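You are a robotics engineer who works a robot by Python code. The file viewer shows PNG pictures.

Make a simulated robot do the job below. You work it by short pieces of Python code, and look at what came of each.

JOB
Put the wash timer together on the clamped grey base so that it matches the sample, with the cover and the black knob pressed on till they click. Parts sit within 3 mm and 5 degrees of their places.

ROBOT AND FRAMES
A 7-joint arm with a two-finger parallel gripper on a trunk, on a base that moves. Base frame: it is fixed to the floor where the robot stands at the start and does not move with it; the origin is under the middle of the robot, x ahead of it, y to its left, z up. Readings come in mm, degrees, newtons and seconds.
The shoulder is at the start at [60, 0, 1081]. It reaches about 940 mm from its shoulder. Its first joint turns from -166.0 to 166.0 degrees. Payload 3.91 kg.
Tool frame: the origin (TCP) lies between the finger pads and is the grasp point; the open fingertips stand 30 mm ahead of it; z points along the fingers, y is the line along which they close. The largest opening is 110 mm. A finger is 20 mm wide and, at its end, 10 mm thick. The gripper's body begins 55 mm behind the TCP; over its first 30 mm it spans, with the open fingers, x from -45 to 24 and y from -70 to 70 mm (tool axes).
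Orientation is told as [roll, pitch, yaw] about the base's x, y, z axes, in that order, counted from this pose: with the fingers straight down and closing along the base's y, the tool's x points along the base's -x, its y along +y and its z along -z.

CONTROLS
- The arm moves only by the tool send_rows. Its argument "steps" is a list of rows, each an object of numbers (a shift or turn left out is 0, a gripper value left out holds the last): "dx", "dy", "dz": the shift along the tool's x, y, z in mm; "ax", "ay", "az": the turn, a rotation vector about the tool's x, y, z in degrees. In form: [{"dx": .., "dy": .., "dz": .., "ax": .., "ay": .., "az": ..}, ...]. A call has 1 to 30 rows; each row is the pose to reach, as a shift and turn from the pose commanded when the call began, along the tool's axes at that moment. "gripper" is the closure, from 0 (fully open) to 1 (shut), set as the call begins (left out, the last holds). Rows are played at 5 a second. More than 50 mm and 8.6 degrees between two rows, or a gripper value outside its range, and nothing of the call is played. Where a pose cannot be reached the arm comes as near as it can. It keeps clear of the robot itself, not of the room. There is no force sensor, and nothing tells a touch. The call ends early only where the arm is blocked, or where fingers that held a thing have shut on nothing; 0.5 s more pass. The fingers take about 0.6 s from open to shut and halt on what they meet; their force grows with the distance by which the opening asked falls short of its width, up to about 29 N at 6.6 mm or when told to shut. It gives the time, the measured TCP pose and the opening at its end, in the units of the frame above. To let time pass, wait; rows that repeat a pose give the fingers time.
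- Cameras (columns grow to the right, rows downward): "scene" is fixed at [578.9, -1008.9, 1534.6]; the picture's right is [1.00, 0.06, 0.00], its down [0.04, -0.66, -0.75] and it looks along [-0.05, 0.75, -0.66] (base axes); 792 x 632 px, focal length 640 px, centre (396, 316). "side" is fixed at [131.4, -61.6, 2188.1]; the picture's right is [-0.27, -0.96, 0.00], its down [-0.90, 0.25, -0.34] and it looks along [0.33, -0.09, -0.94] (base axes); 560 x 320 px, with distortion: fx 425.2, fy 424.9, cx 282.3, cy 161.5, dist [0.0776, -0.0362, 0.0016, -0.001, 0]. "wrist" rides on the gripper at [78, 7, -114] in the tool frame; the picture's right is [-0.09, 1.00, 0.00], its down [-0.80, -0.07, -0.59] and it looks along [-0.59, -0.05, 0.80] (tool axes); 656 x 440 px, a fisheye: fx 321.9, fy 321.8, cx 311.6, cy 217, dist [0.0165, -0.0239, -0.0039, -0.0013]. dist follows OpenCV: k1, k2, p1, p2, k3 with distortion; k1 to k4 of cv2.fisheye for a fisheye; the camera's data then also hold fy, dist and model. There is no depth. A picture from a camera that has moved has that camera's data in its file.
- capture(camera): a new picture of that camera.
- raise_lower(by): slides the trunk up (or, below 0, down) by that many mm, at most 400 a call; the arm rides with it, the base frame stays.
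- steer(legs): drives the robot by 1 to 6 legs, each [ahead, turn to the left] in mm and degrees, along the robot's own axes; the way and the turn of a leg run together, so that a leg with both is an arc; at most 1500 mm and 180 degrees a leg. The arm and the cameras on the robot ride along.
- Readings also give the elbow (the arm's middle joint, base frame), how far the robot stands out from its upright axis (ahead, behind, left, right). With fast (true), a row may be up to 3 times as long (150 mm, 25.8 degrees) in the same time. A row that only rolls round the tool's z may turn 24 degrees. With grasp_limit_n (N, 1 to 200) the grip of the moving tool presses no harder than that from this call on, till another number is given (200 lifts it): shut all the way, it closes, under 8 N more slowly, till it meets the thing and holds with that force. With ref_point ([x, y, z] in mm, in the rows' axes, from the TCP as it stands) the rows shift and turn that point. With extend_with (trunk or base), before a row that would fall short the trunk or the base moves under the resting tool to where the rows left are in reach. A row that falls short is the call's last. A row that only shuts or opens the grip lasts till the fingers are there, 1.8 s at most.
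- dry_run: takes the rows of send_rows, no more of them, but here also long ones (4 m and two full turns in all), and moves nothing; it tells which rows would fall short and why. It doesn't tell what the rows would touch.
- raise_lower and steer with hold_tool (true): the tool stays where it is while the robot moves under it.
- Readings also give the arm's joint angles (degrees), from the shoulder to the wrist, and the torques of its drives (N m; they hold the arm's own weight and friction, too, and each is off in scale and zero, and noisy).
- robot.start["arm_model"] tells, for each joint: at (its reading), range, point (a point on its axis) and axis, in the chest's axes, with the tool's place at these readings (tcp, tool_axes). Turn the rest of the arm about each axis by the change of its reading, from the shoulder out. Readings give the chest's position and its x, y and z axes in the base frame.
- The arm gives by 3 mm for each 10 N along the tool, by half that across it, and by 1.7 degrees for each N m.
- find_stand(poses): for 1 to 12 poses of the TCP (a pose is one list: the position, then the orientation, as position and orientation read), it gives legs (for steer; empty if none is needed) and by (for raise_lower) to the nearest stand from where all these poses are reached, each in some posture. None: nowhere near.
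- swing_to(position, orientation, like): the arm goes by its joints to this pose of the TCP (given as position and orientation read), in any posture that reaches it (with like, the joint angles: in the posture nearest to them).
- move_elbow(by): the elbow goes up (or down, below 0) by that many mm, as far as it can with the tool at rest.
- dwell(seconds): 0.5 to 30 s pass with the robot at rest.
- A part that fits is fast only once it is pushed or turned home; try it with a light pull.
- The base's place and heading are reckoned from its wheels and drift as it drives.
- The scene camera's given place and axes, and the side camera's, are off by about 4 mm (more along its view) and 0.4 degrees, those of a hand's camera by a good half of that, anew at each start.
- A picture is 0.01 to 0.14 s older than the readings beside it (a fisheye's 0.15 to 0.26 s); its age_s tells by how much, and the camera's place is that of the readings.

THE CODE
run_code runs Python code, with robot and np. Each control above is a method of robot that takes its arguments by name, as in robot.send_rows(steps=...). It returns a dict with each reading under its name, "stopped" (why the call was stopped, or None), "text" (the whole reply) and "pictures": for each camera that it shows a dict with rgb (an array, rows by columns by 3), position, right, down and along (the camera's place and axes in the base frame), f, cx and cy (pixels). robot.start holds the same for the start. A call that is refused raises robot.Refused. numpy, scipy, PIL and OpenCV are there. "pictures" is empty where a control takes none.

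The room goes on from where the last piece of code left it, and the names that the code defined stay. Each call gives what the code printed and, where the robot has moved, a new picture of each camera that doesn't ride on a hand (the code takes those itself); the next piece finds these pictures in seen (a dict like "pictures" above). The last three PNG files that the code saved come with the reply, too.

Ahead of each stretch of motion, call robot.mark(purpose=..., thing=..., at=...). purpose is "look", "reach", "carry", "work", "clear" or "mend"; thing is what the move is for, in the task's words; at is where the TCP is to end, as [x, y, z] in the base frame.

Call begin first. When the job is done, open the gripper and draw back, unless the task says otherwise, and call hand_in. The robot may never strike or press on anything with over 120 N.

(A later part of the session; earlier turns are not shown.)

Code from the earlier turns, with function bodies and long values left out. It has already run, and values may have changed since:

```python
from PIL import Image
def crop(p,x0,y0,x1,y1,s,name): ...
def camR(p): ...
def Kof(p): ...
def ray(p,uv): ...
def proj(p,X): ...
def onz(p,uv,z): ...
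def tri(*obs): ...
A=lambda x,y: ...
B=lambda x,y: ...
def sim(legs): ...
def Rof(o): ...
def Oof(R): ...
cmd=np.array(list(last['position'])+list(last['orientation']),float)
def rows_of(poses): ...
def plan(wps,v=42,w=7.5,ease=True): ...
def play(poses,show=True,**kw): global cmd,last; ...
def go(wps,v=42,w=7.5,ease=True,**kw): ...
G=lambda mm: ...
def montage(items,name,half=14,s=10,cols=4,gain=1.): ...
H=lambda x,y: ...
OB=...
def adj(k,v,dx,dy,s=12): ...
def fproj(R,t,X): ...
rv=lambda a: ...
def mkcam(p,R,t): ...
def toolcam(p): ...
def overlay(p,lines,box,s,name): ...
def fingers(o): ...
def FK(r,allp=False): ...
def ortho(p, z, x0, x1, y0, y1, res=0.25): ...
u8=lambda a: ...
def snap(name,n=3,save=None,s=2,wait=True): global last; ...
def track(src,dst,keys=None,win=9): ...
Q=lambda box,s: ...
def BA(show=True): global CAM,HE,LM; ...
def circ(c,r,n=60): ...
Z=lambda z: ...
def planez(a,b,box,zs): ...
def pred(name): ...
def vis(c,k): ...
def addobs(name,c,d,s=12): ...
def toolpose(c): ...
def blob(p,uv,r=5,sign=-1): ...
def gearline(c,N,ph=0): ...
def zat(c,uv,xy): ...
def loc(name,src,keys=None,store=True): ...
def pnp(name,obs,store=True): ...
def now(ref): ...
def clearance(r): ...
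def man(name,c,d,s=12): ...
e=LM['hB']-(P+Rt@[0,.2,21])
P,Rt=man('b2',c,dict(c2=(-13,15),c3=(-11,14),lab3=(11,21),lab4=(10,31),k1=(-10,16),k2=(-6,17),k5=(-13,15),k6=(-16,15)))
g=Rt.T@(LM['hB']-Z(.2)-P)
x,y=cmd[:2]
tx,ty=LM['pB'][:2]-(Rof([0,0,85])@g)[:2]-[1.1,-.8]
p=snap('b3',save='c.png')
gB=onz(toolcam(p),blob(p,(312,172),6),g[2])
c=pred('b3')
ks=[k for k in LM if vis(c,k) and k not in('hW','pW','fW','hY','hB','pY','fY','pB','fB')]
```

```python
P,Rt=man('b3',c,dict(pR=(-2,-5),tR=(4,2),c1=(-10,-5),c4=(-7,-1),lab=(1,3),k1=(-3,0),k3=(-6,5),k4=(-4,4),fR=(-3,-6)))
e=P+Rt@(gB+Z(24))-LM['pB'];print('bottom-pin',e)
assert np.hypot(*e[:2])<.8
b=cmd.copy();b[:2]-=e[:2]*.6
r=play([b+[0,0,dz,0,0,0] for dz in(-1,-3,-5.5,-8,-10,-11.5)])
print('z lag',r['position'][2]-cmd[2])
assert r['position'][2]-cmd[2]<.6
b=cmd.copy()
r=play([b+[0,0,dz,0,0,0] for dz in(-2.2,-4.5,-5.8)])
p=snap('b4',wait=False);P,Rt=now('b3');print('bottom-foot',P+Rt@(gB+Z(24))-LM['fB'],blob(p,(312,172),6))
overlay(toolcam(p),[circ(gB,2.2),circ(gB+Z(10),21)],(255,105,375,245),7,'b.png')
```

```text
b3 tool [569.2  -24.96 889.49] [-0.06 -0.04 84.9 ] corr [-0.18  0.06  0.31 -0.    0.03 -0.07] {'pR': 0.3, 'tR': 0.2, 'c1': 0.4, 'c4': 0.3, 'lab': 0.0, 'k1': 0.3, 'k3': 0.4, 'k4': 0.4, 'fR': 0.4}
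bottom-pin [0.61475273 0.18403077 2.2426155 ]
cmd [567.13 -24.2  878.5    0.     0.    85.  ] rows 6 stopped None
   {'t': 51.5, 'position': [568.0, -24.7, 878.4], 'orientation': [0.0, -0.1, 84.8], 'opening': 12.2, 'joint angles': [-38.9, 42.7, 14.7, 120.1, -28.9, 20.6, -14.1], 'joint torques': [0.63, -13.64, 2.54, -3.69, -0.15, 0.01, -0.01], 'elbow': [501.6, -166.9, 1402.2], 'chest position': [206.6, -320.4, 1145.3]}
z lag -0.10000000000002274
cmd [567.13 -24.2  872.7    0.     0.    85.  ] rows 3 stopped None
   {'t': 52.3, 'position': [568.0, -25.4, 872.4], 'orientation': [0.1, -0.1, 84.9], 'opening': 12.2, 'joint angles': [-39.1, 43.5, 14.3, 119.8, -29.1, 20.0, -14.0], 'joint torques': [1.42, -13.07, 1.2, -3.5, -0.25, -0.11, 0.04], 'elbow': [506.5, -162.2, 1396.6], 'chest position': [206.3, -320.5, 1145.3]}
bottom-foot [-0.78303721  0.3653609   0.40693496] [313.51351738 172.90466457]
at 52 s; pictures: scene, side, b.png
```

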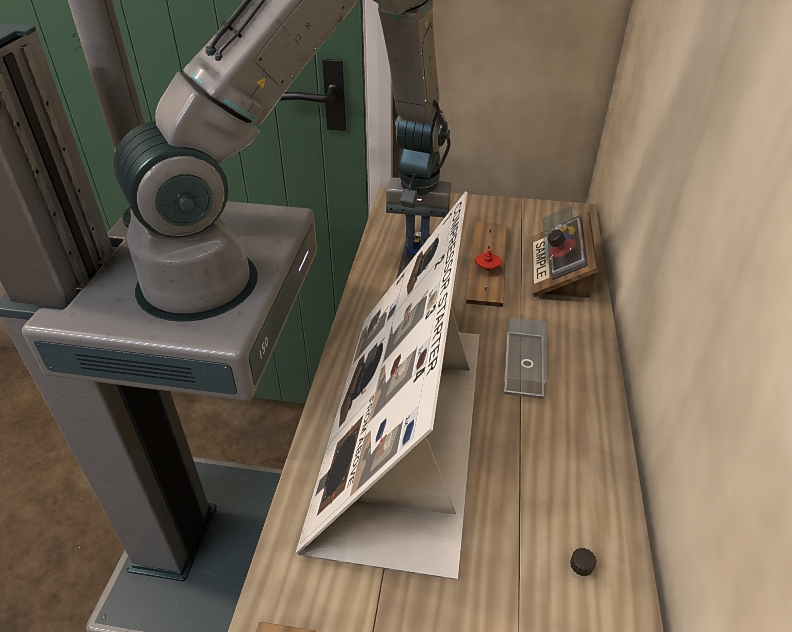

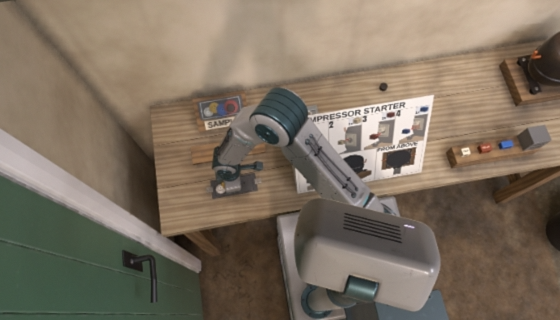

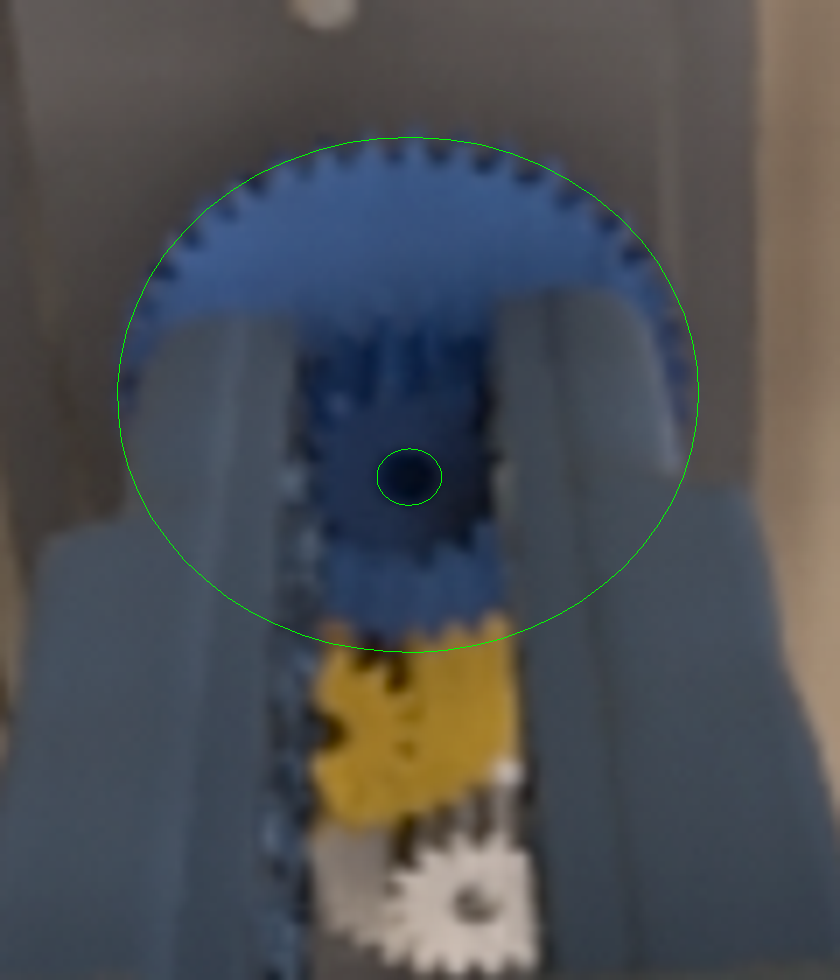

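```python
robot.mark(purpose='clear',thing='blue gear',at=[568,-25,900])
r=play([cmd],gripper=G(30))
p=snap('b5',wait=False)
robot.mark(purpose='reach',thing='red gear',at=[698.2,-65.7,879.5])
x,y=cmd[:2]
r=go([[x,y,893,0,0,85],[600,-35,918,0,0,85],[676,-58,924,0,0,85],[696.4,-64.5,908,0,0,85]],v=30)
p=snap('r1',save='c.png')
c=pred('r1');ks=[k for k in LM if vis(c,k) and k not in('hW','pW','fW','hY','hB','pY','fY','pB','fB')]
montage([(p,proj(c,LM[k])[0],k) for k in ks],'a.png',half=10,s=12,cols=5)
t=LM['tR']
def redmodel(t,s=-1): return [circ(t+s*Z(z),r_) for z,r_ in((0,2.6),(11,5),(18,7),(24,7),(24,24))]
ims=[]
for v in('v7','y3','b3'):
    u=proj(CAM[v],t-Z(18))[0].astype(int);overlay(CAM[v],redmodel(t),(u[0]-28,u[1]-40,u[0]+36,u[1]+40),8,'t.png');ims.append(np.array(Image.open('t.png')))
import os;os.remove('t.png');Image.fromarray(np.hstack(ims)).save('b.png')
```

```text
cmd [567.13 -24.2  872.7    0.     0.    85.  ] rows 1 stopped None
   {'t': 53.1, 'position': [570.0, -24.0, 872.8], 'orientation': [-0.3, -0.4, 84.9], 'opening': 30.2, 'joint angles': [-39.7, 43.3, 13.8, 120.0, -29.4, 19.4, -13.6], 'joint torques': [0.7, -13.06, 1.61, -2.26, -0.18, 0.21, 0.06], 'elbow': [501.7, -161.0, 1394.6], 'chest position': [206.6, -320.6, 1145.3]}
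cmd [696.4 -64.5 908.    0.    0.   85. ] rows 7 stopped None
   {'t': 55.0, 'position': [699.2, -65.2, 908.1], 'orientation': [0.0, 0.2, 85.0], 'opening': 30.2, 'joint angles': [-22.2, 45.7, 20.3, 104.8, -26.7, 34.2, -32.0], 'joint torques': [0.94, -14.64, 3.77, -4.78, -0.11, 0.01, -0.01], 'elbow': [548.7, -229.8, 1385.0], 'chest position': [206.6, -320.5, 1145.3]}
   settled [698.8, -65.2, 907.9] [-0.1, 0.1, 85.0] 30.2 [-0.61, -15.33, 3.69, -4.97, -0.1, 0.07, 0.11]
at 55 s; pictures: scene, side, c.png, a.png, b.png
```

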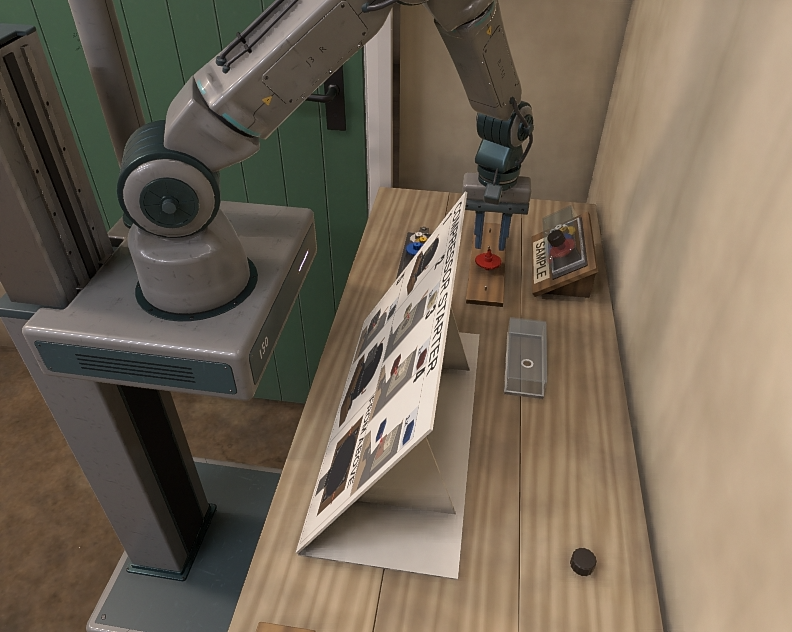

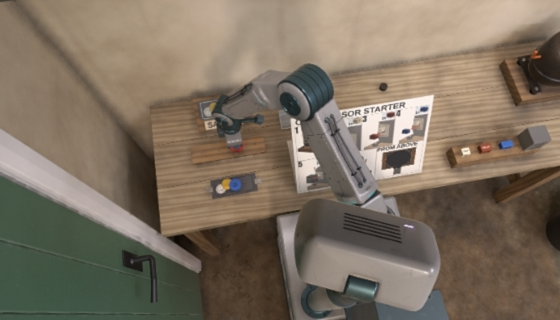

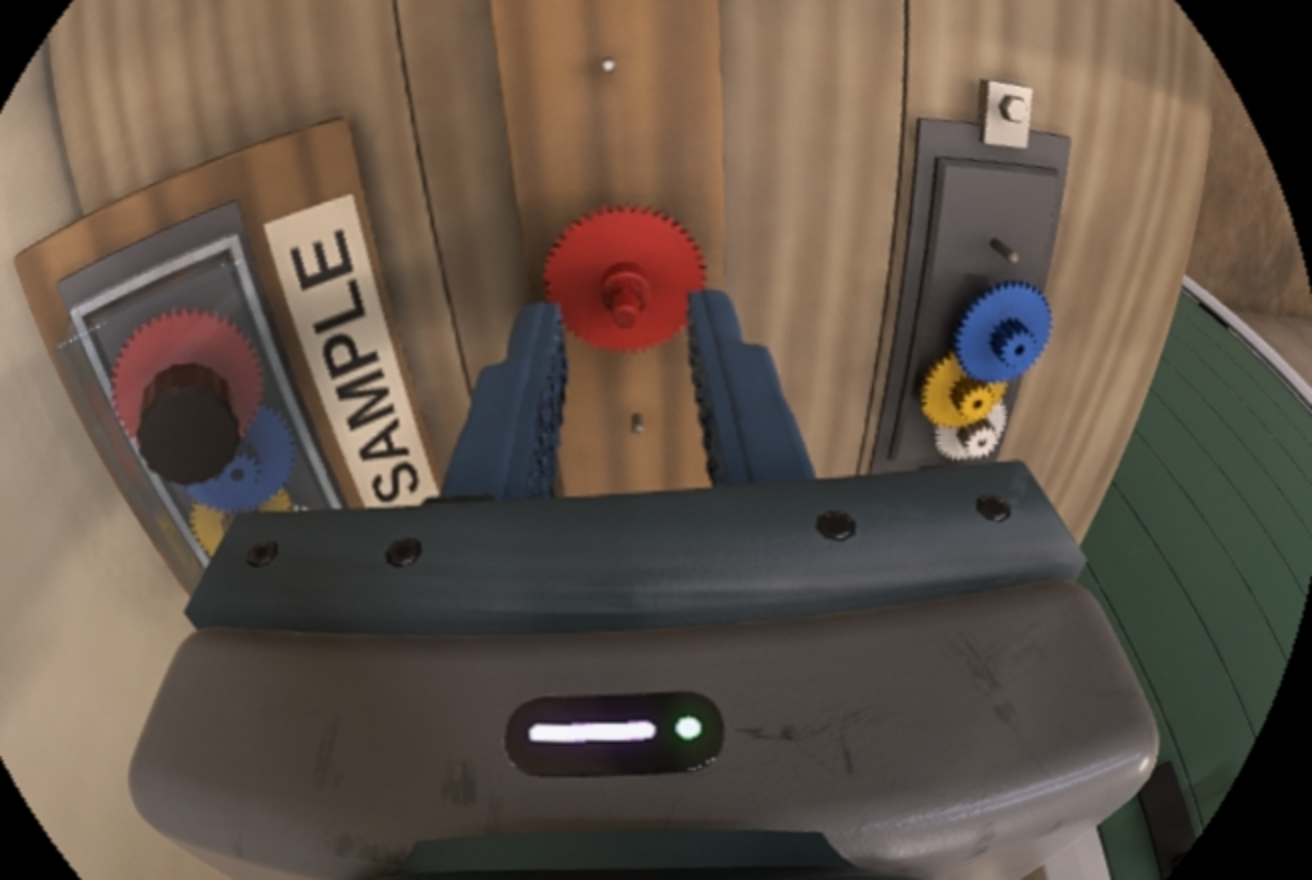

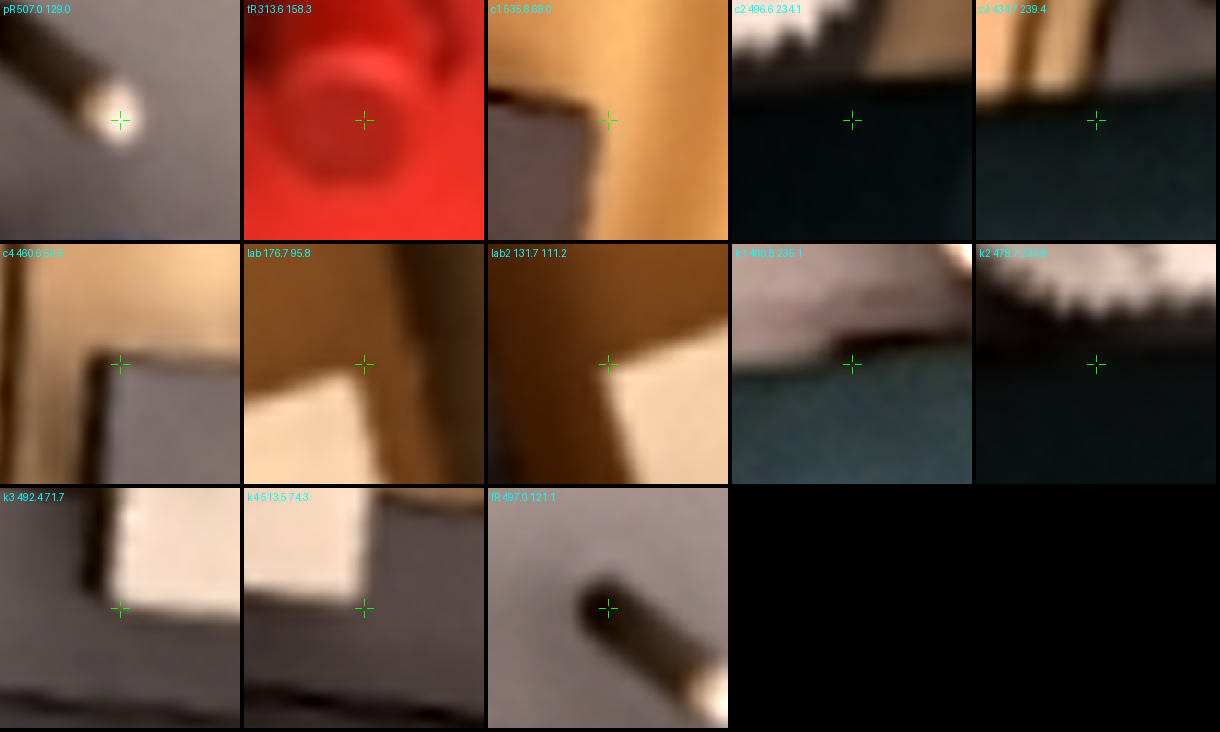

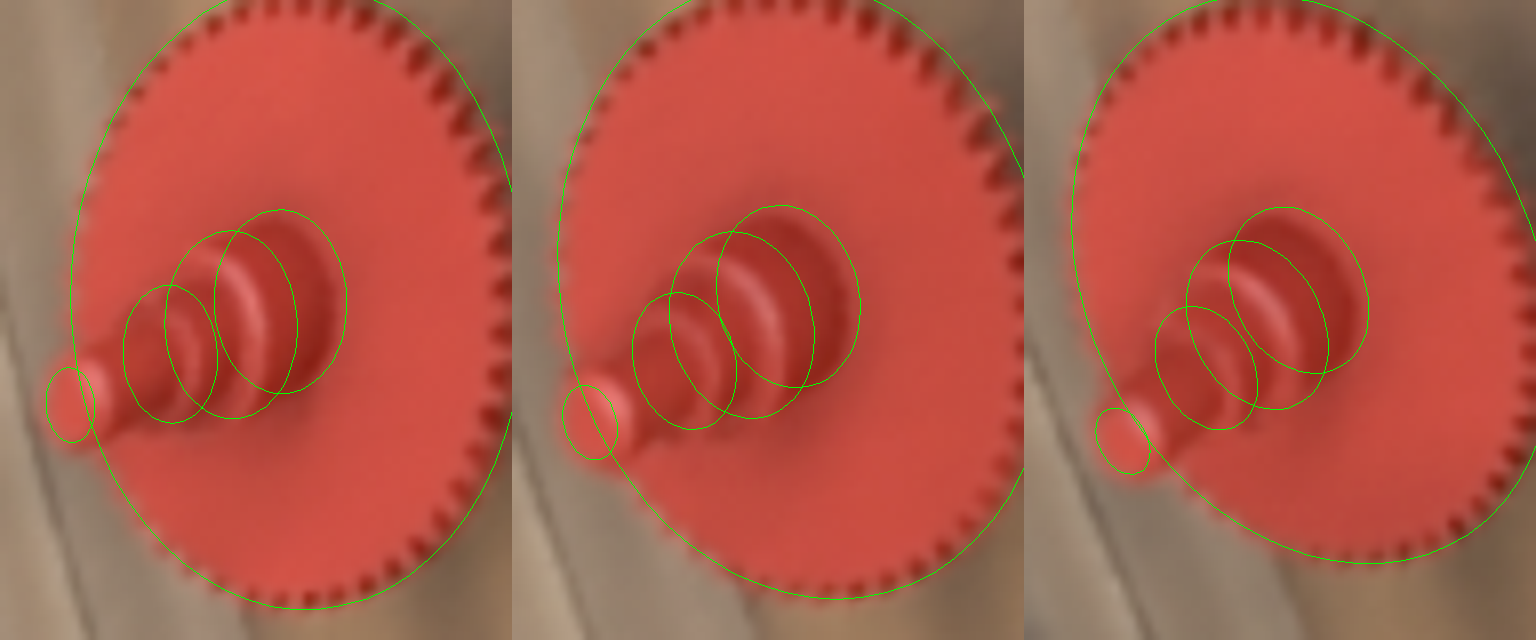

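```python
addobs('r1',c,dict(pR=(-6,-8),tR=(-19,11),c1=(-5,-7),c4=(-8,-5),lab=(-11,2),lab2=(-7,5),k3=(-11,0),k4=(-6,-2),fR=(-3,-2)))
BA()
for n,uv,k in(('blue',H(1018,350),'pB'),('yellow',H(977,404),'pY')): print(n,'top',zat(CAM['r1'],blob(p,uv,4),LM[k]))
P,Rt=toolpose(CAM['r1']);e=LM['tR']-(P+Rt@[0,.2,21]);print(P,e)
r=go([[cmd[0]+e[0],cmd[1]+e[1]-.3,880.3,0,0,85]],v=14)
r=play([cmd],gripper=1)
p=snap('r2',wait=False)
c=pred('r2');ks=['tR','pR','c1','c4','lab','lab2','k3','k4','fR']
montage([(p,proj(c,LM[k])[0],k) for k in ks],'a.png',half=10,s=12,cols=5)
overlay(c,[],(255,105,375,225),8,'b.png')
```

```text
HE [-2.28 -1.13  0.34  0.48 -0.12  0.02] [ 0.49  2.21  0.88 -0.24] finger res [-0.1 -0.4 -0.  -0.6  0.1  0.7 -0.9  1.4 -0.9  0.2 -0.4 -0.8 -0.6  0.4  0.1 -0.4  0.4  0.7  0.3  0.3  0.2 -0.2  0.3 -0.8]
b1 [ 0.07  0.18 -0.11  0.   -0.    0.03  0.  ] rms 0.08
b2 [-0.08 -0.79  0.41 -0.    0.03 -0.02  0.  ] rms 0.17
b3 [-0.14  0.21  0.3   0.01  0.02 -0.05 -0.  ] rms 0.17
r1 [-0.42  0.23 -0.09  0.03 -0.03 -0.06  0.  ] rms 0.27
v1 [-0.08  0.15  0.01  0.03 -0.01  0.02 -1.43] rms 0.33
v2 [ 0.32  0.24  1.08  0.02 -0.07  0.04  1.18] rms 0.3
v3 [ 0.07  0.53  0.44  0.    0.04  0.02 -0.56] rms 0.2
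v4 [-0.27  0.42  0.33 -0.02  0.02  0.03  0.  ] rms 0.24
v5 [ 0.45  0.11 -0.84  0.07 -0.   -0.02  0.  ] rms 0.14
v6 [-0.32 -0.63 -0.6   0.04 -0.   -0.05  0.  ] rms 0.18
v7 [ 0.18  0.36 -0.03  0.04 -0.02  0.07 -0.  ] rms 0.14
v8 [-0.11  0.18  0.02  0.03 -0.02  0.03 -0.  ] rms 0.16
y1 [ 0.25  0.2   0.18 -0.   -0.03  0.03 -0.  ] rms 0.11
y2 [-0.3  -0.55 -0.72 -0.03  0.03 -0.02 -0.  ] rms 0.2
y3 [ 0.26 -0.52 -0.36 -0.06  0.06 -0.02  0.  ] rms 0.19
y4 [ 0.34 -0.39 -0.81 -0.06  0.07 -0.02 -0.  ] rms 0.22
y5 [-0.2  -0.33  0.74 -0.08 -0.02 -0.01 -0.  ] rms 0.31
{'pR': [569.0, -55.4, 841.7], 'pB': [568.4, -25.5, 841.7], 'pY': [579.5, -1.0, 841.6], 'pW': [570.8, 22.4, 841.5], 'hW': [704.6, -4.5, 845.9], 'hY': [692.4, -127.0, 849.5], 'hB': [710.8, 56.1, 854.3], 'tR': [698.4, -65.4, 872.0], 'c1': [533.0, -93.0, 821.8], 'c2': [548.2, 58.0, 821.7], 'c3': [611.3, 51.6, 821.8], 'c4': [596.3, -99.2, 821.7], 'lab': [778.9, -106.6, 830.6], 'lab2': [803.7, -109.2, 848.2], 'lab3': [792.1, 23.3, 830.6], 'lab4': [816.6, 20.6, 848.2], 'k1': [588.4, 47.6, 826.0], 'k2': [570.5, 49.4, 826.1], 'k3': [574.2, -91.2, 826.1], 'k4': [556.5, -89.4, 826.1], 'k5': [590.4, 69.6, 826.1], 'k6': [572.6, 71.8, 826.1], 'fR': [569.1, -55.4, 827.3], 'fB': [568.5, -25.5, 827.4], 'fY': [579.5, -1.0, 827.4], 'fW': [570.9, 22.5, 827.5]}
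blue top [568.3 -25.6 852.2]
yellow top [579.4  -1.1 847.2]
[698.28707645 -64.78743332 908.8936485 ] [  0.26403649  -0.64025708 -15.87821919]
cmd [696.66 -65.44 880.3    0.     0.    85.  ] rows 4 stopped None
   {'t': 56.5, 'position': [699.0, -65.9, 881.1], 'orientation': [-0.1, 0.2, 85.0], 'opening': 30.2, 'joint angles': [-23.1, 48.8, 18.7, 104.5, -27.9, 31.2, -31.1], 'joint torques': [-0.92, -15.86, 3.21, -4.52, -0.16, 0.03, 0.11], 'elbow': [561.6, -223.1, 1369.3], 'chest position': [206.7, -320.5, 1145.3]}
cmd [696.66 -65.44 880.3    0.     0.    85.  ] rows 1 stopped None
   {'t': 57.8, 'position': [699.1, -65.6, 880.8], 'orientation': [-0.1, 0.2, 85.0], 'opening': 13.3, 'joint angles': [-23.2, 48.9, 18.7, 104.4, -28.0, 31.3, -31.0], 'joint torques': [-1.0, -15.02, 3.62, -5.03, -0.11, 0.1, 0.1], 'elbow': [561.6, -223.1, 1369.3], 'chest position': [206.7, -320.6, 1145.3]}
at 58 s; pictures: scene, side, a.png, b.png
```

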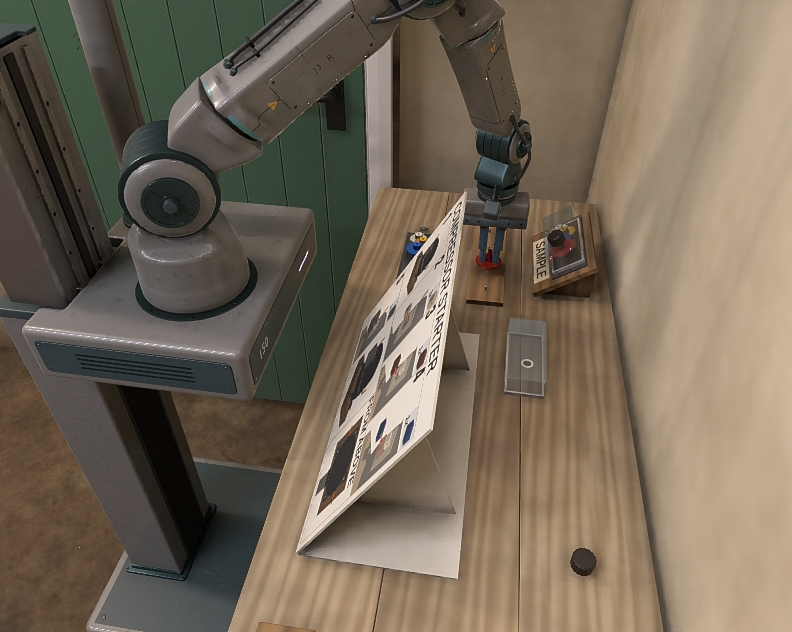

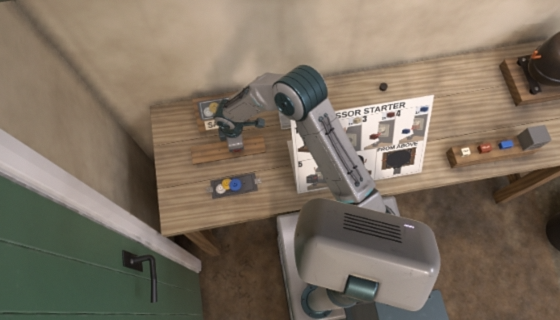

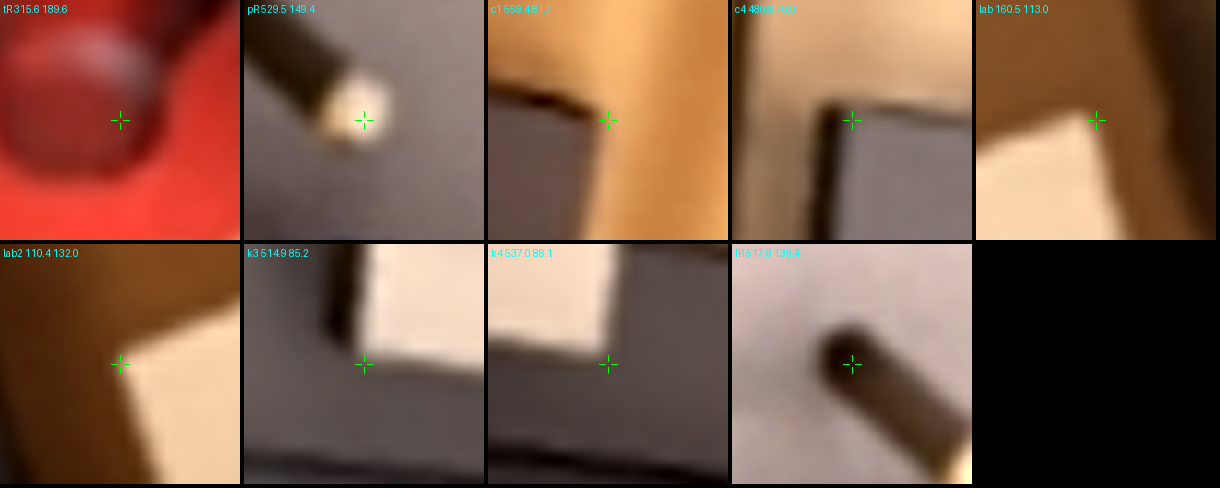

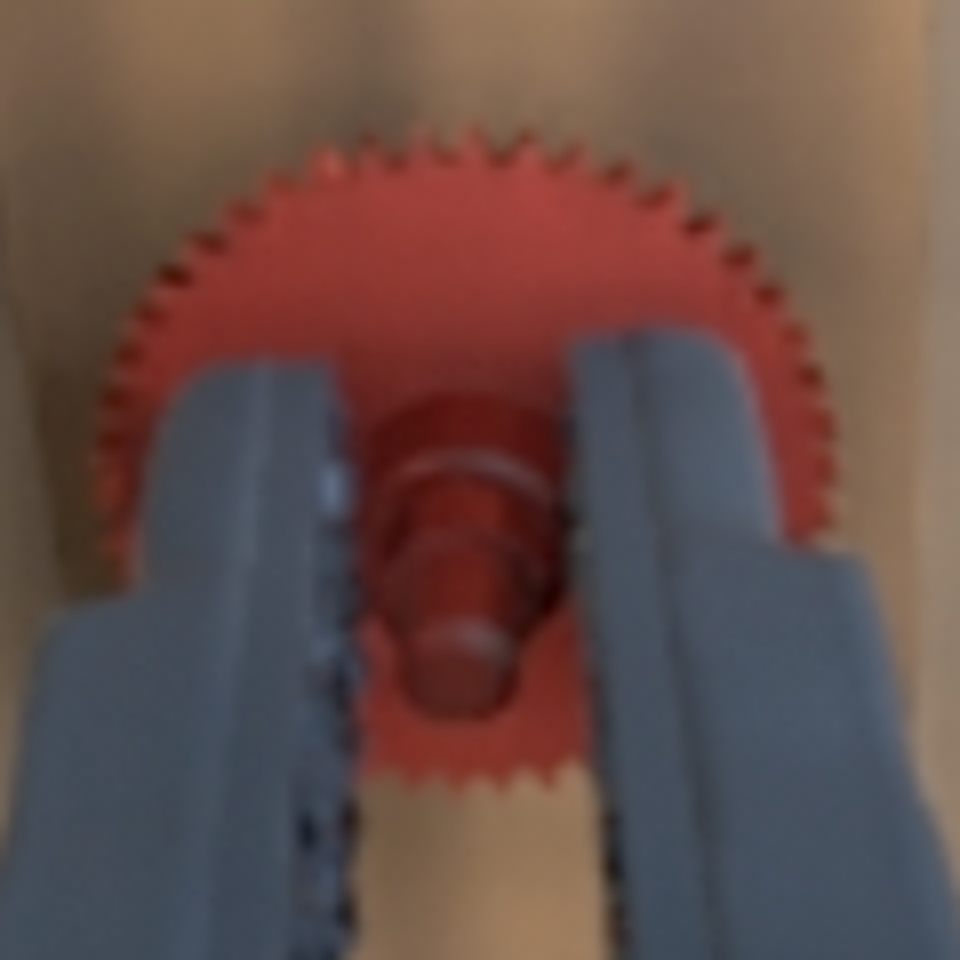

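```python
P,Rt=man('r2',c,dict(pR=(-8,-10),c1=(-3,-3),c4=(-8,-12),lab=(-3,-12),lab2=(-3,-11),k3=(-8,-9),k4=(-3,-10),fR=(-3,-6)))
g=Rt.T@(LM['tR']-P);print('tip in tool',g)
robot.mark(purpose='carry',thing='red gear',at=[569,-55.4,878.5])
x,y=cmd[:2];tx,ty=LM['pR'][:2]-(Rof([0,0,85])@[g[0],.1,0])[:2]-[1.4,-.9]
r=go([[x,y,892,0,0,85],[x,y,902,0,0,85],[665,-64,921,0,0,85],[595,-58,922,0,0,85],[tx,ty,911,0,0,85],[tx,ty,898,0,0,85]],v=24)
p=snap('r3',save='c.png')
c=pred('r3');ks=['pR','c1','c4','lab','lab2','k3','k4','fR']
montage([(p,proj(c,LM[k])[0],k) for k in ks]+[(p,(312.1,190),'tip')],'a.png',half=10,s=12,cols=5)
gR=np.array([g[0],.1,g[2]])
overlay(toolcam(p),[circ(gR,2.6),circ(gR+Z(23.5),24),circ(gR+Z(26.5),24),circ(gR+Z(23.5),7)],(255,105,375,225),9,'b.png')
```

```text
r2 tool [699.12 -66.   880.98] [-0.2   0.16 84.94] corr [-0.24  0.4   0.32  0.01 -0.02  0.03] {'pR': 0.2, 'c1': 0.4, 'c4': 0.3, 'lab': 0.1, 'lab2': 0.1, 'k3': 0.2, 'k4': 0.2, 'fR': 0.3}
tip in tool [-0.54676474  0.78609321  8.96587445]
cmd [567.67 -55.06 898.     0.     0.    85.  ] rows 9 stopped None
   {'t': 60.0, 'position': [568.2, -56.4, 898.5], 'orientation': [-0.1, 0.2, 85.0], 'opening': 13.2, 'joint angles': [-34.9, 38.4, 15.5, 124.6, -28.8, 20.5, -16.7], 'joint torques': [-0.78, -12.34, 2.17, -3.78, -0.17, -0.03, 0.11], 'elbow': [495.0, -190.4, 1419.3], 'chest position': [206.6, -320.6, 1145.3]}
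   settled [568.5, -56.3, 898.4] [-0.1, 0.2, 85.0] 13.2 [-0.18, -12.78, 2.44, -3.49, -0.1, 0.09, 0.05]
at 61 s; pictures: scene, side, c.png, a.png, b.png
```

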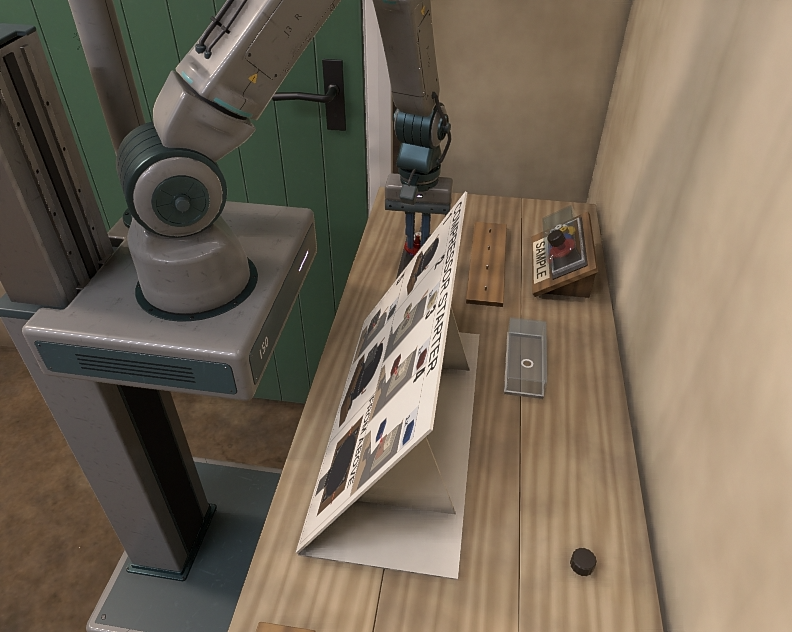

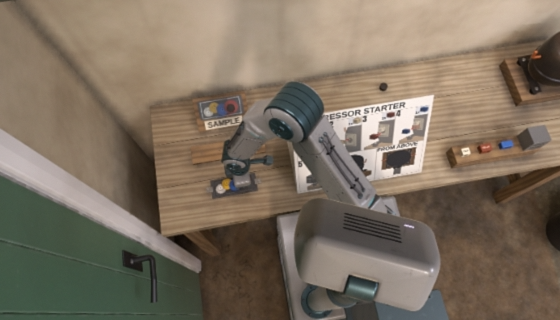

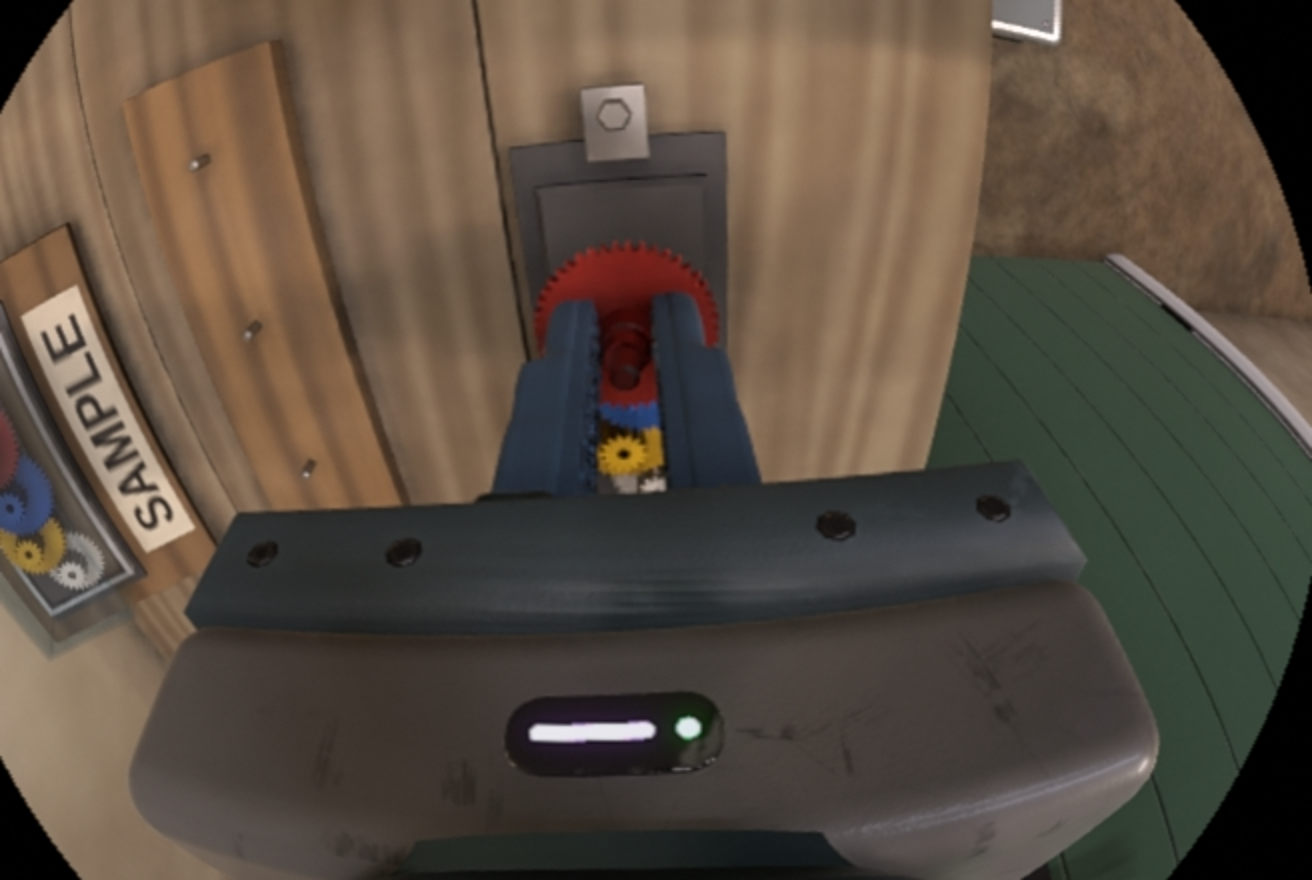

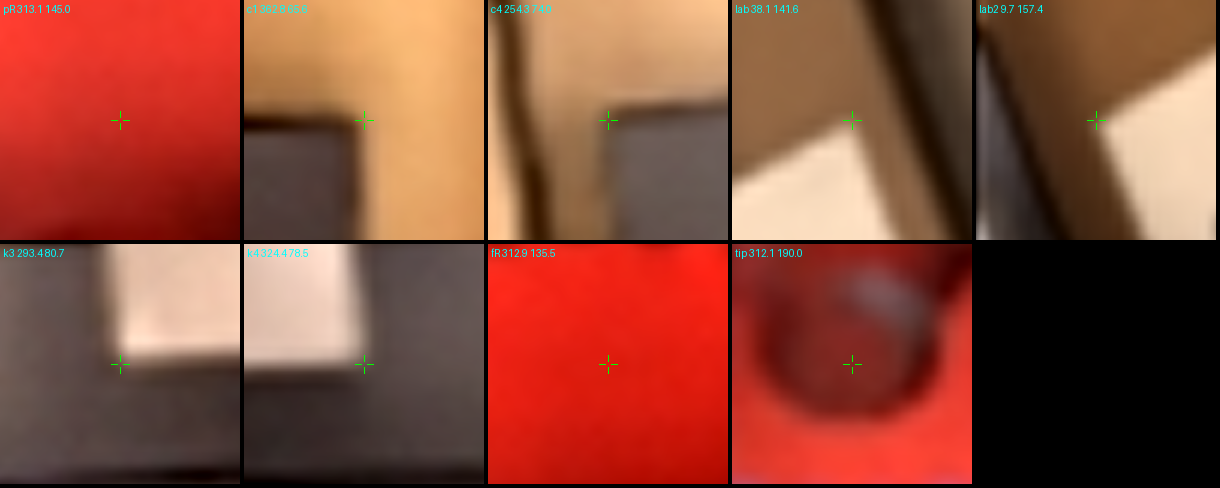

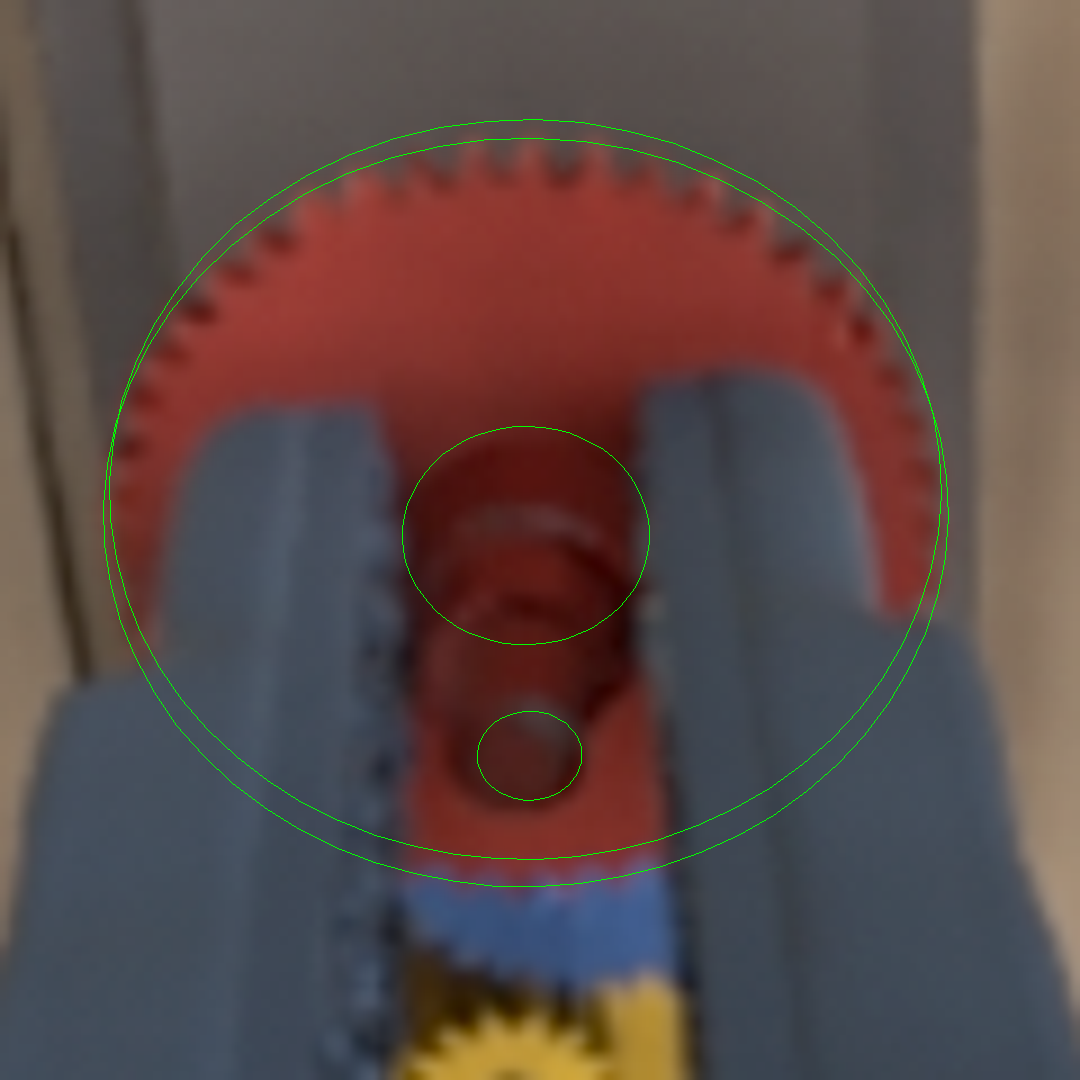

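```python
LM['gY']=np.array([579.5,-1.0,847.3]);OB['gY']={}
ob={k:proj(c,LM[k])[0]+np.array(o)/12 for k,o in dict(c1=(-5,3),c4=(-4,-2),lab=(3,1),lab2=(1,4),k3=(0,-3),k4=(2,0)).items()};ob['gY']=blob(p,H(623,454),5)
P,Rt=pnp('r3',ob)
bR=np.array([-.95,.4,51.3]);e=P+Rt@bR-LM['pR'];print('bottom-pin',e)
b=cmd.copy();b[:2]-=e[:2]*.85
r=play([b+[0,0,dz,0,0,0] for dz in(-1,-2.8)])
P,Rt=now('r3');e=P+Rt@bR-LM['pR'];print('bottom-pin by readings',e)
p=snap('r4',wait=False);P,Rt=loc('r4','r3');e=P+Rt@bR-LM['pR'];print('bottom-pin',e)
if np.hypot(*e[:2])<.8:
    b=cmd.copy();b[:2]-=e[:2]*.4
    r=play([b+[0,0,dz,0,0,0] for dz in(-1.5,-3.5,-6,-8.5,-10.5)])
    print('z lag',r['position'][2]-cmd[2])
    p=snap('r5',wait=False)
overlay(toolcam(p),[circ(gR,2.6),circ(gR+Z(23.5),24),circ(gR+Z(23.5),7)],(255,105,375,225),8,'b.png')
```

```text
r3 tool [569.09 -55.85 898.53] [-0.15  0.17 84.98] corr [-0.09 -0.02  0.14  0.    0.01 -0.03] {'c1': 0.4, 'c4': 0.3, 'lab': 0.2, 'lab2': 0.2, 'k3': 0.3, 'k4': 0.3, 'gY': 0.1}
bottom-pin [-0.12405553  0.37337888  5.5313319 ]
cmd [567.77 -55.37 895.2    0.     0.    85.  ] rows 2 stopped None
   {'t': 61.4, 'position': [568.9, -56.8, 895.3], 'orientation': [-0.1, 0.2, 84.9], 'opening': 13.2, 'joint angles': [-35.2, 38.8, 15.2, 124.4, -29.0, 20.1, -16.5], 'joint torques': [-0.89, -12.49, 2.47, -3.69, -0.12, 0.05, 0.05], 'elbow': [496.3, -189.7, 1416.5], 'chest position': [206.6, -320.6, 1145.3]}
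bottom-pin by readings [ 0.01947014 -0.18449295  2.4595913 ]
r4 tool [569.35 -55.62 895.64] [-0.19  0.03 84.9 ] corr [ 0.05  0.8   0.28  0.03 -0.02  0.  ] {'c1': 0.4, 'c4': 0.4, 'lab': 0.0, 'lab2': 0.1, 'k3': 0.5, 'k4': 0.2, 'gY': 0.0}
bottom-pin [0.18526721 0.72200003 2.64924925]
cmd [567.7  -55.66 884.7    0.     0.    85.  ] rows 5 stopped None
   {'t': 62.8, 'position': [568.9, -56.3, 884.5], 'orientation': [-0.1, 0.2, 84.9], 'opening': 13.2, 'joint angles': [-36.2, 40.3, 14.0, 124.2, -29.7, 18.7, -15.8], 'joint torques': [-0.99, -13.07, 2.32, -3.61, -0.11, 0.01, 0.1], 'elbow': [501.3, -182.3, 1409.5], 'chest position': [206.6, -320.6, 1145.3]}
z lag -0.20000000000004547
at 63 s; pictures: scene, side, b.png
```

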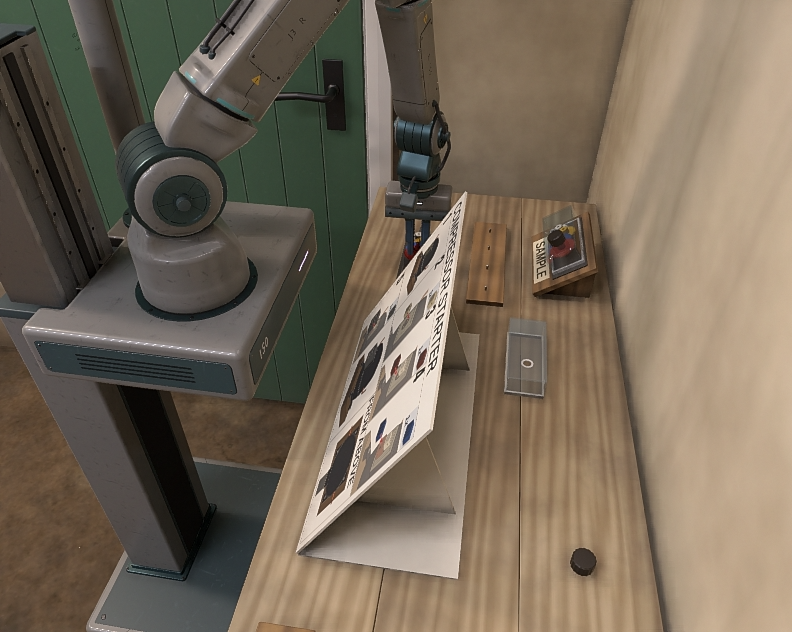

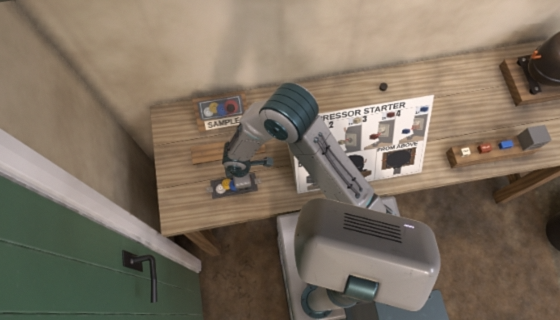

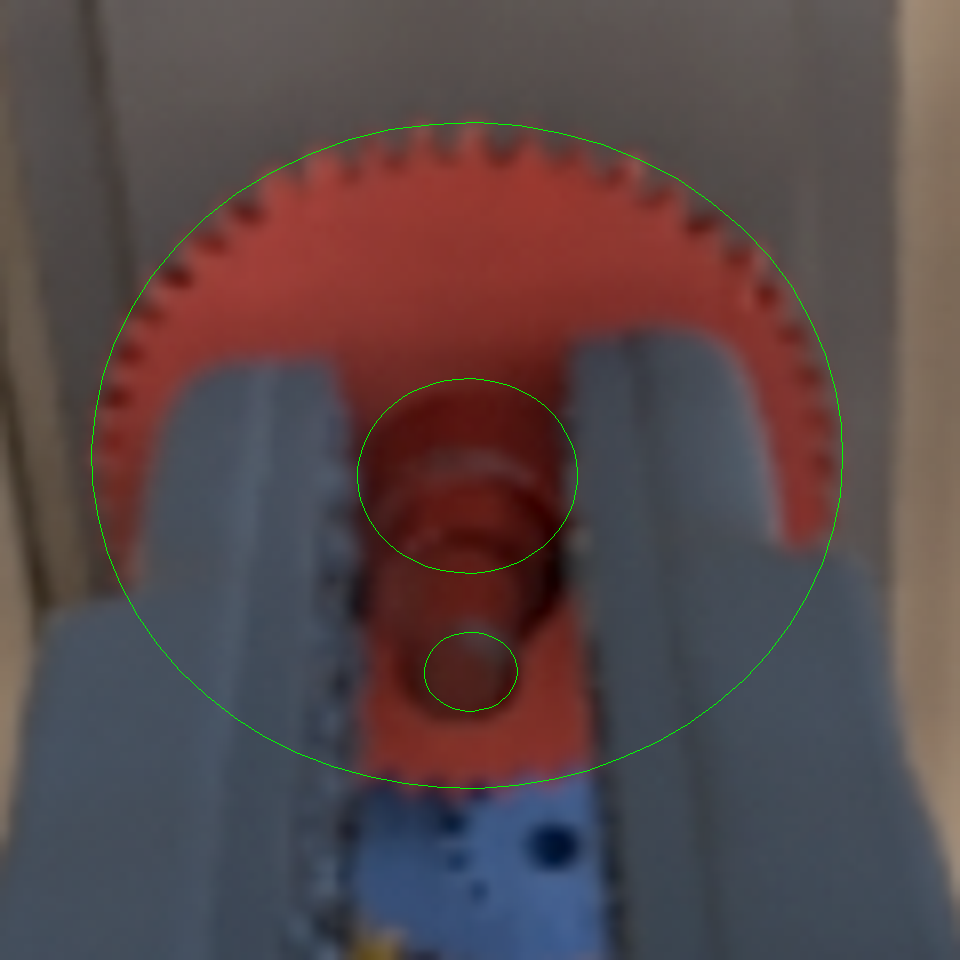

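```python
b=cmd.copy()
r=play([b+[0,0,dz,0,0,0] for dz in(-2.2,-4.6,-6)])
assert r['position'][2]<880.2
robot.mark(purpose='clear',thing='red gear',at=[569,-56,920])
r=play([cmd],gripper=G(84))
p=snap('r6',wait=False,save='c.png')
c=pred('r6');t=LM['fR']+Z(42.3)
overlay(c,[circ(t,2.6),circ(t-Z(23.5),24),circ(LM['fB']+Z(24.3),2.2)],(235,95,395,245),7,'b.png')
crop(CAM['v1'],20,45,145,165,9,'a.png')
```

```text
cmd [567.7  -55.66 878.7    0.     0.    85.  ] rows 3 stopped None
   {'t': 63.8, 'position': [569.6, -56.4, 879.2], 'orientation': [-0.1, 0.2, 85.0], 'opening': 13.2, 'joint angles': [-36.7, 41.1, 13.3, 124.1, -30.0, 17.9, -15.5], 'joint torques': [-0.95, -13.5, 1.99, -3.31, -0.13, 0.18, 0.09], 'elbow': [500.4, -180.3, 1408.2], 'chest position': [206.6, -320.6, 1145.3]}
cmd [567.7  -55.66 878.7    0.     0.    85.  ] rows 1 stopped None
   {'t': 64.6, 'position': [569.9, -56.1, 878.9], 'orientation': [0.0, 0.2, 85.0], 'opening': 84.0, 'joint angles': [-36.8, 41.2, 13.3, 124.0, -30.0, 17.9, -15.5], 'joint torques': [-0.44, -12.94, 2.36, -3.17, -0.12, 0.1, 0.07], 'elbow': [499.1, -177.7, 1404.6], 'chest position': [206.7, -320.5, 1145.3]}
at 65 s; pictures: scene, side, c.png, b.png, a.png
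```

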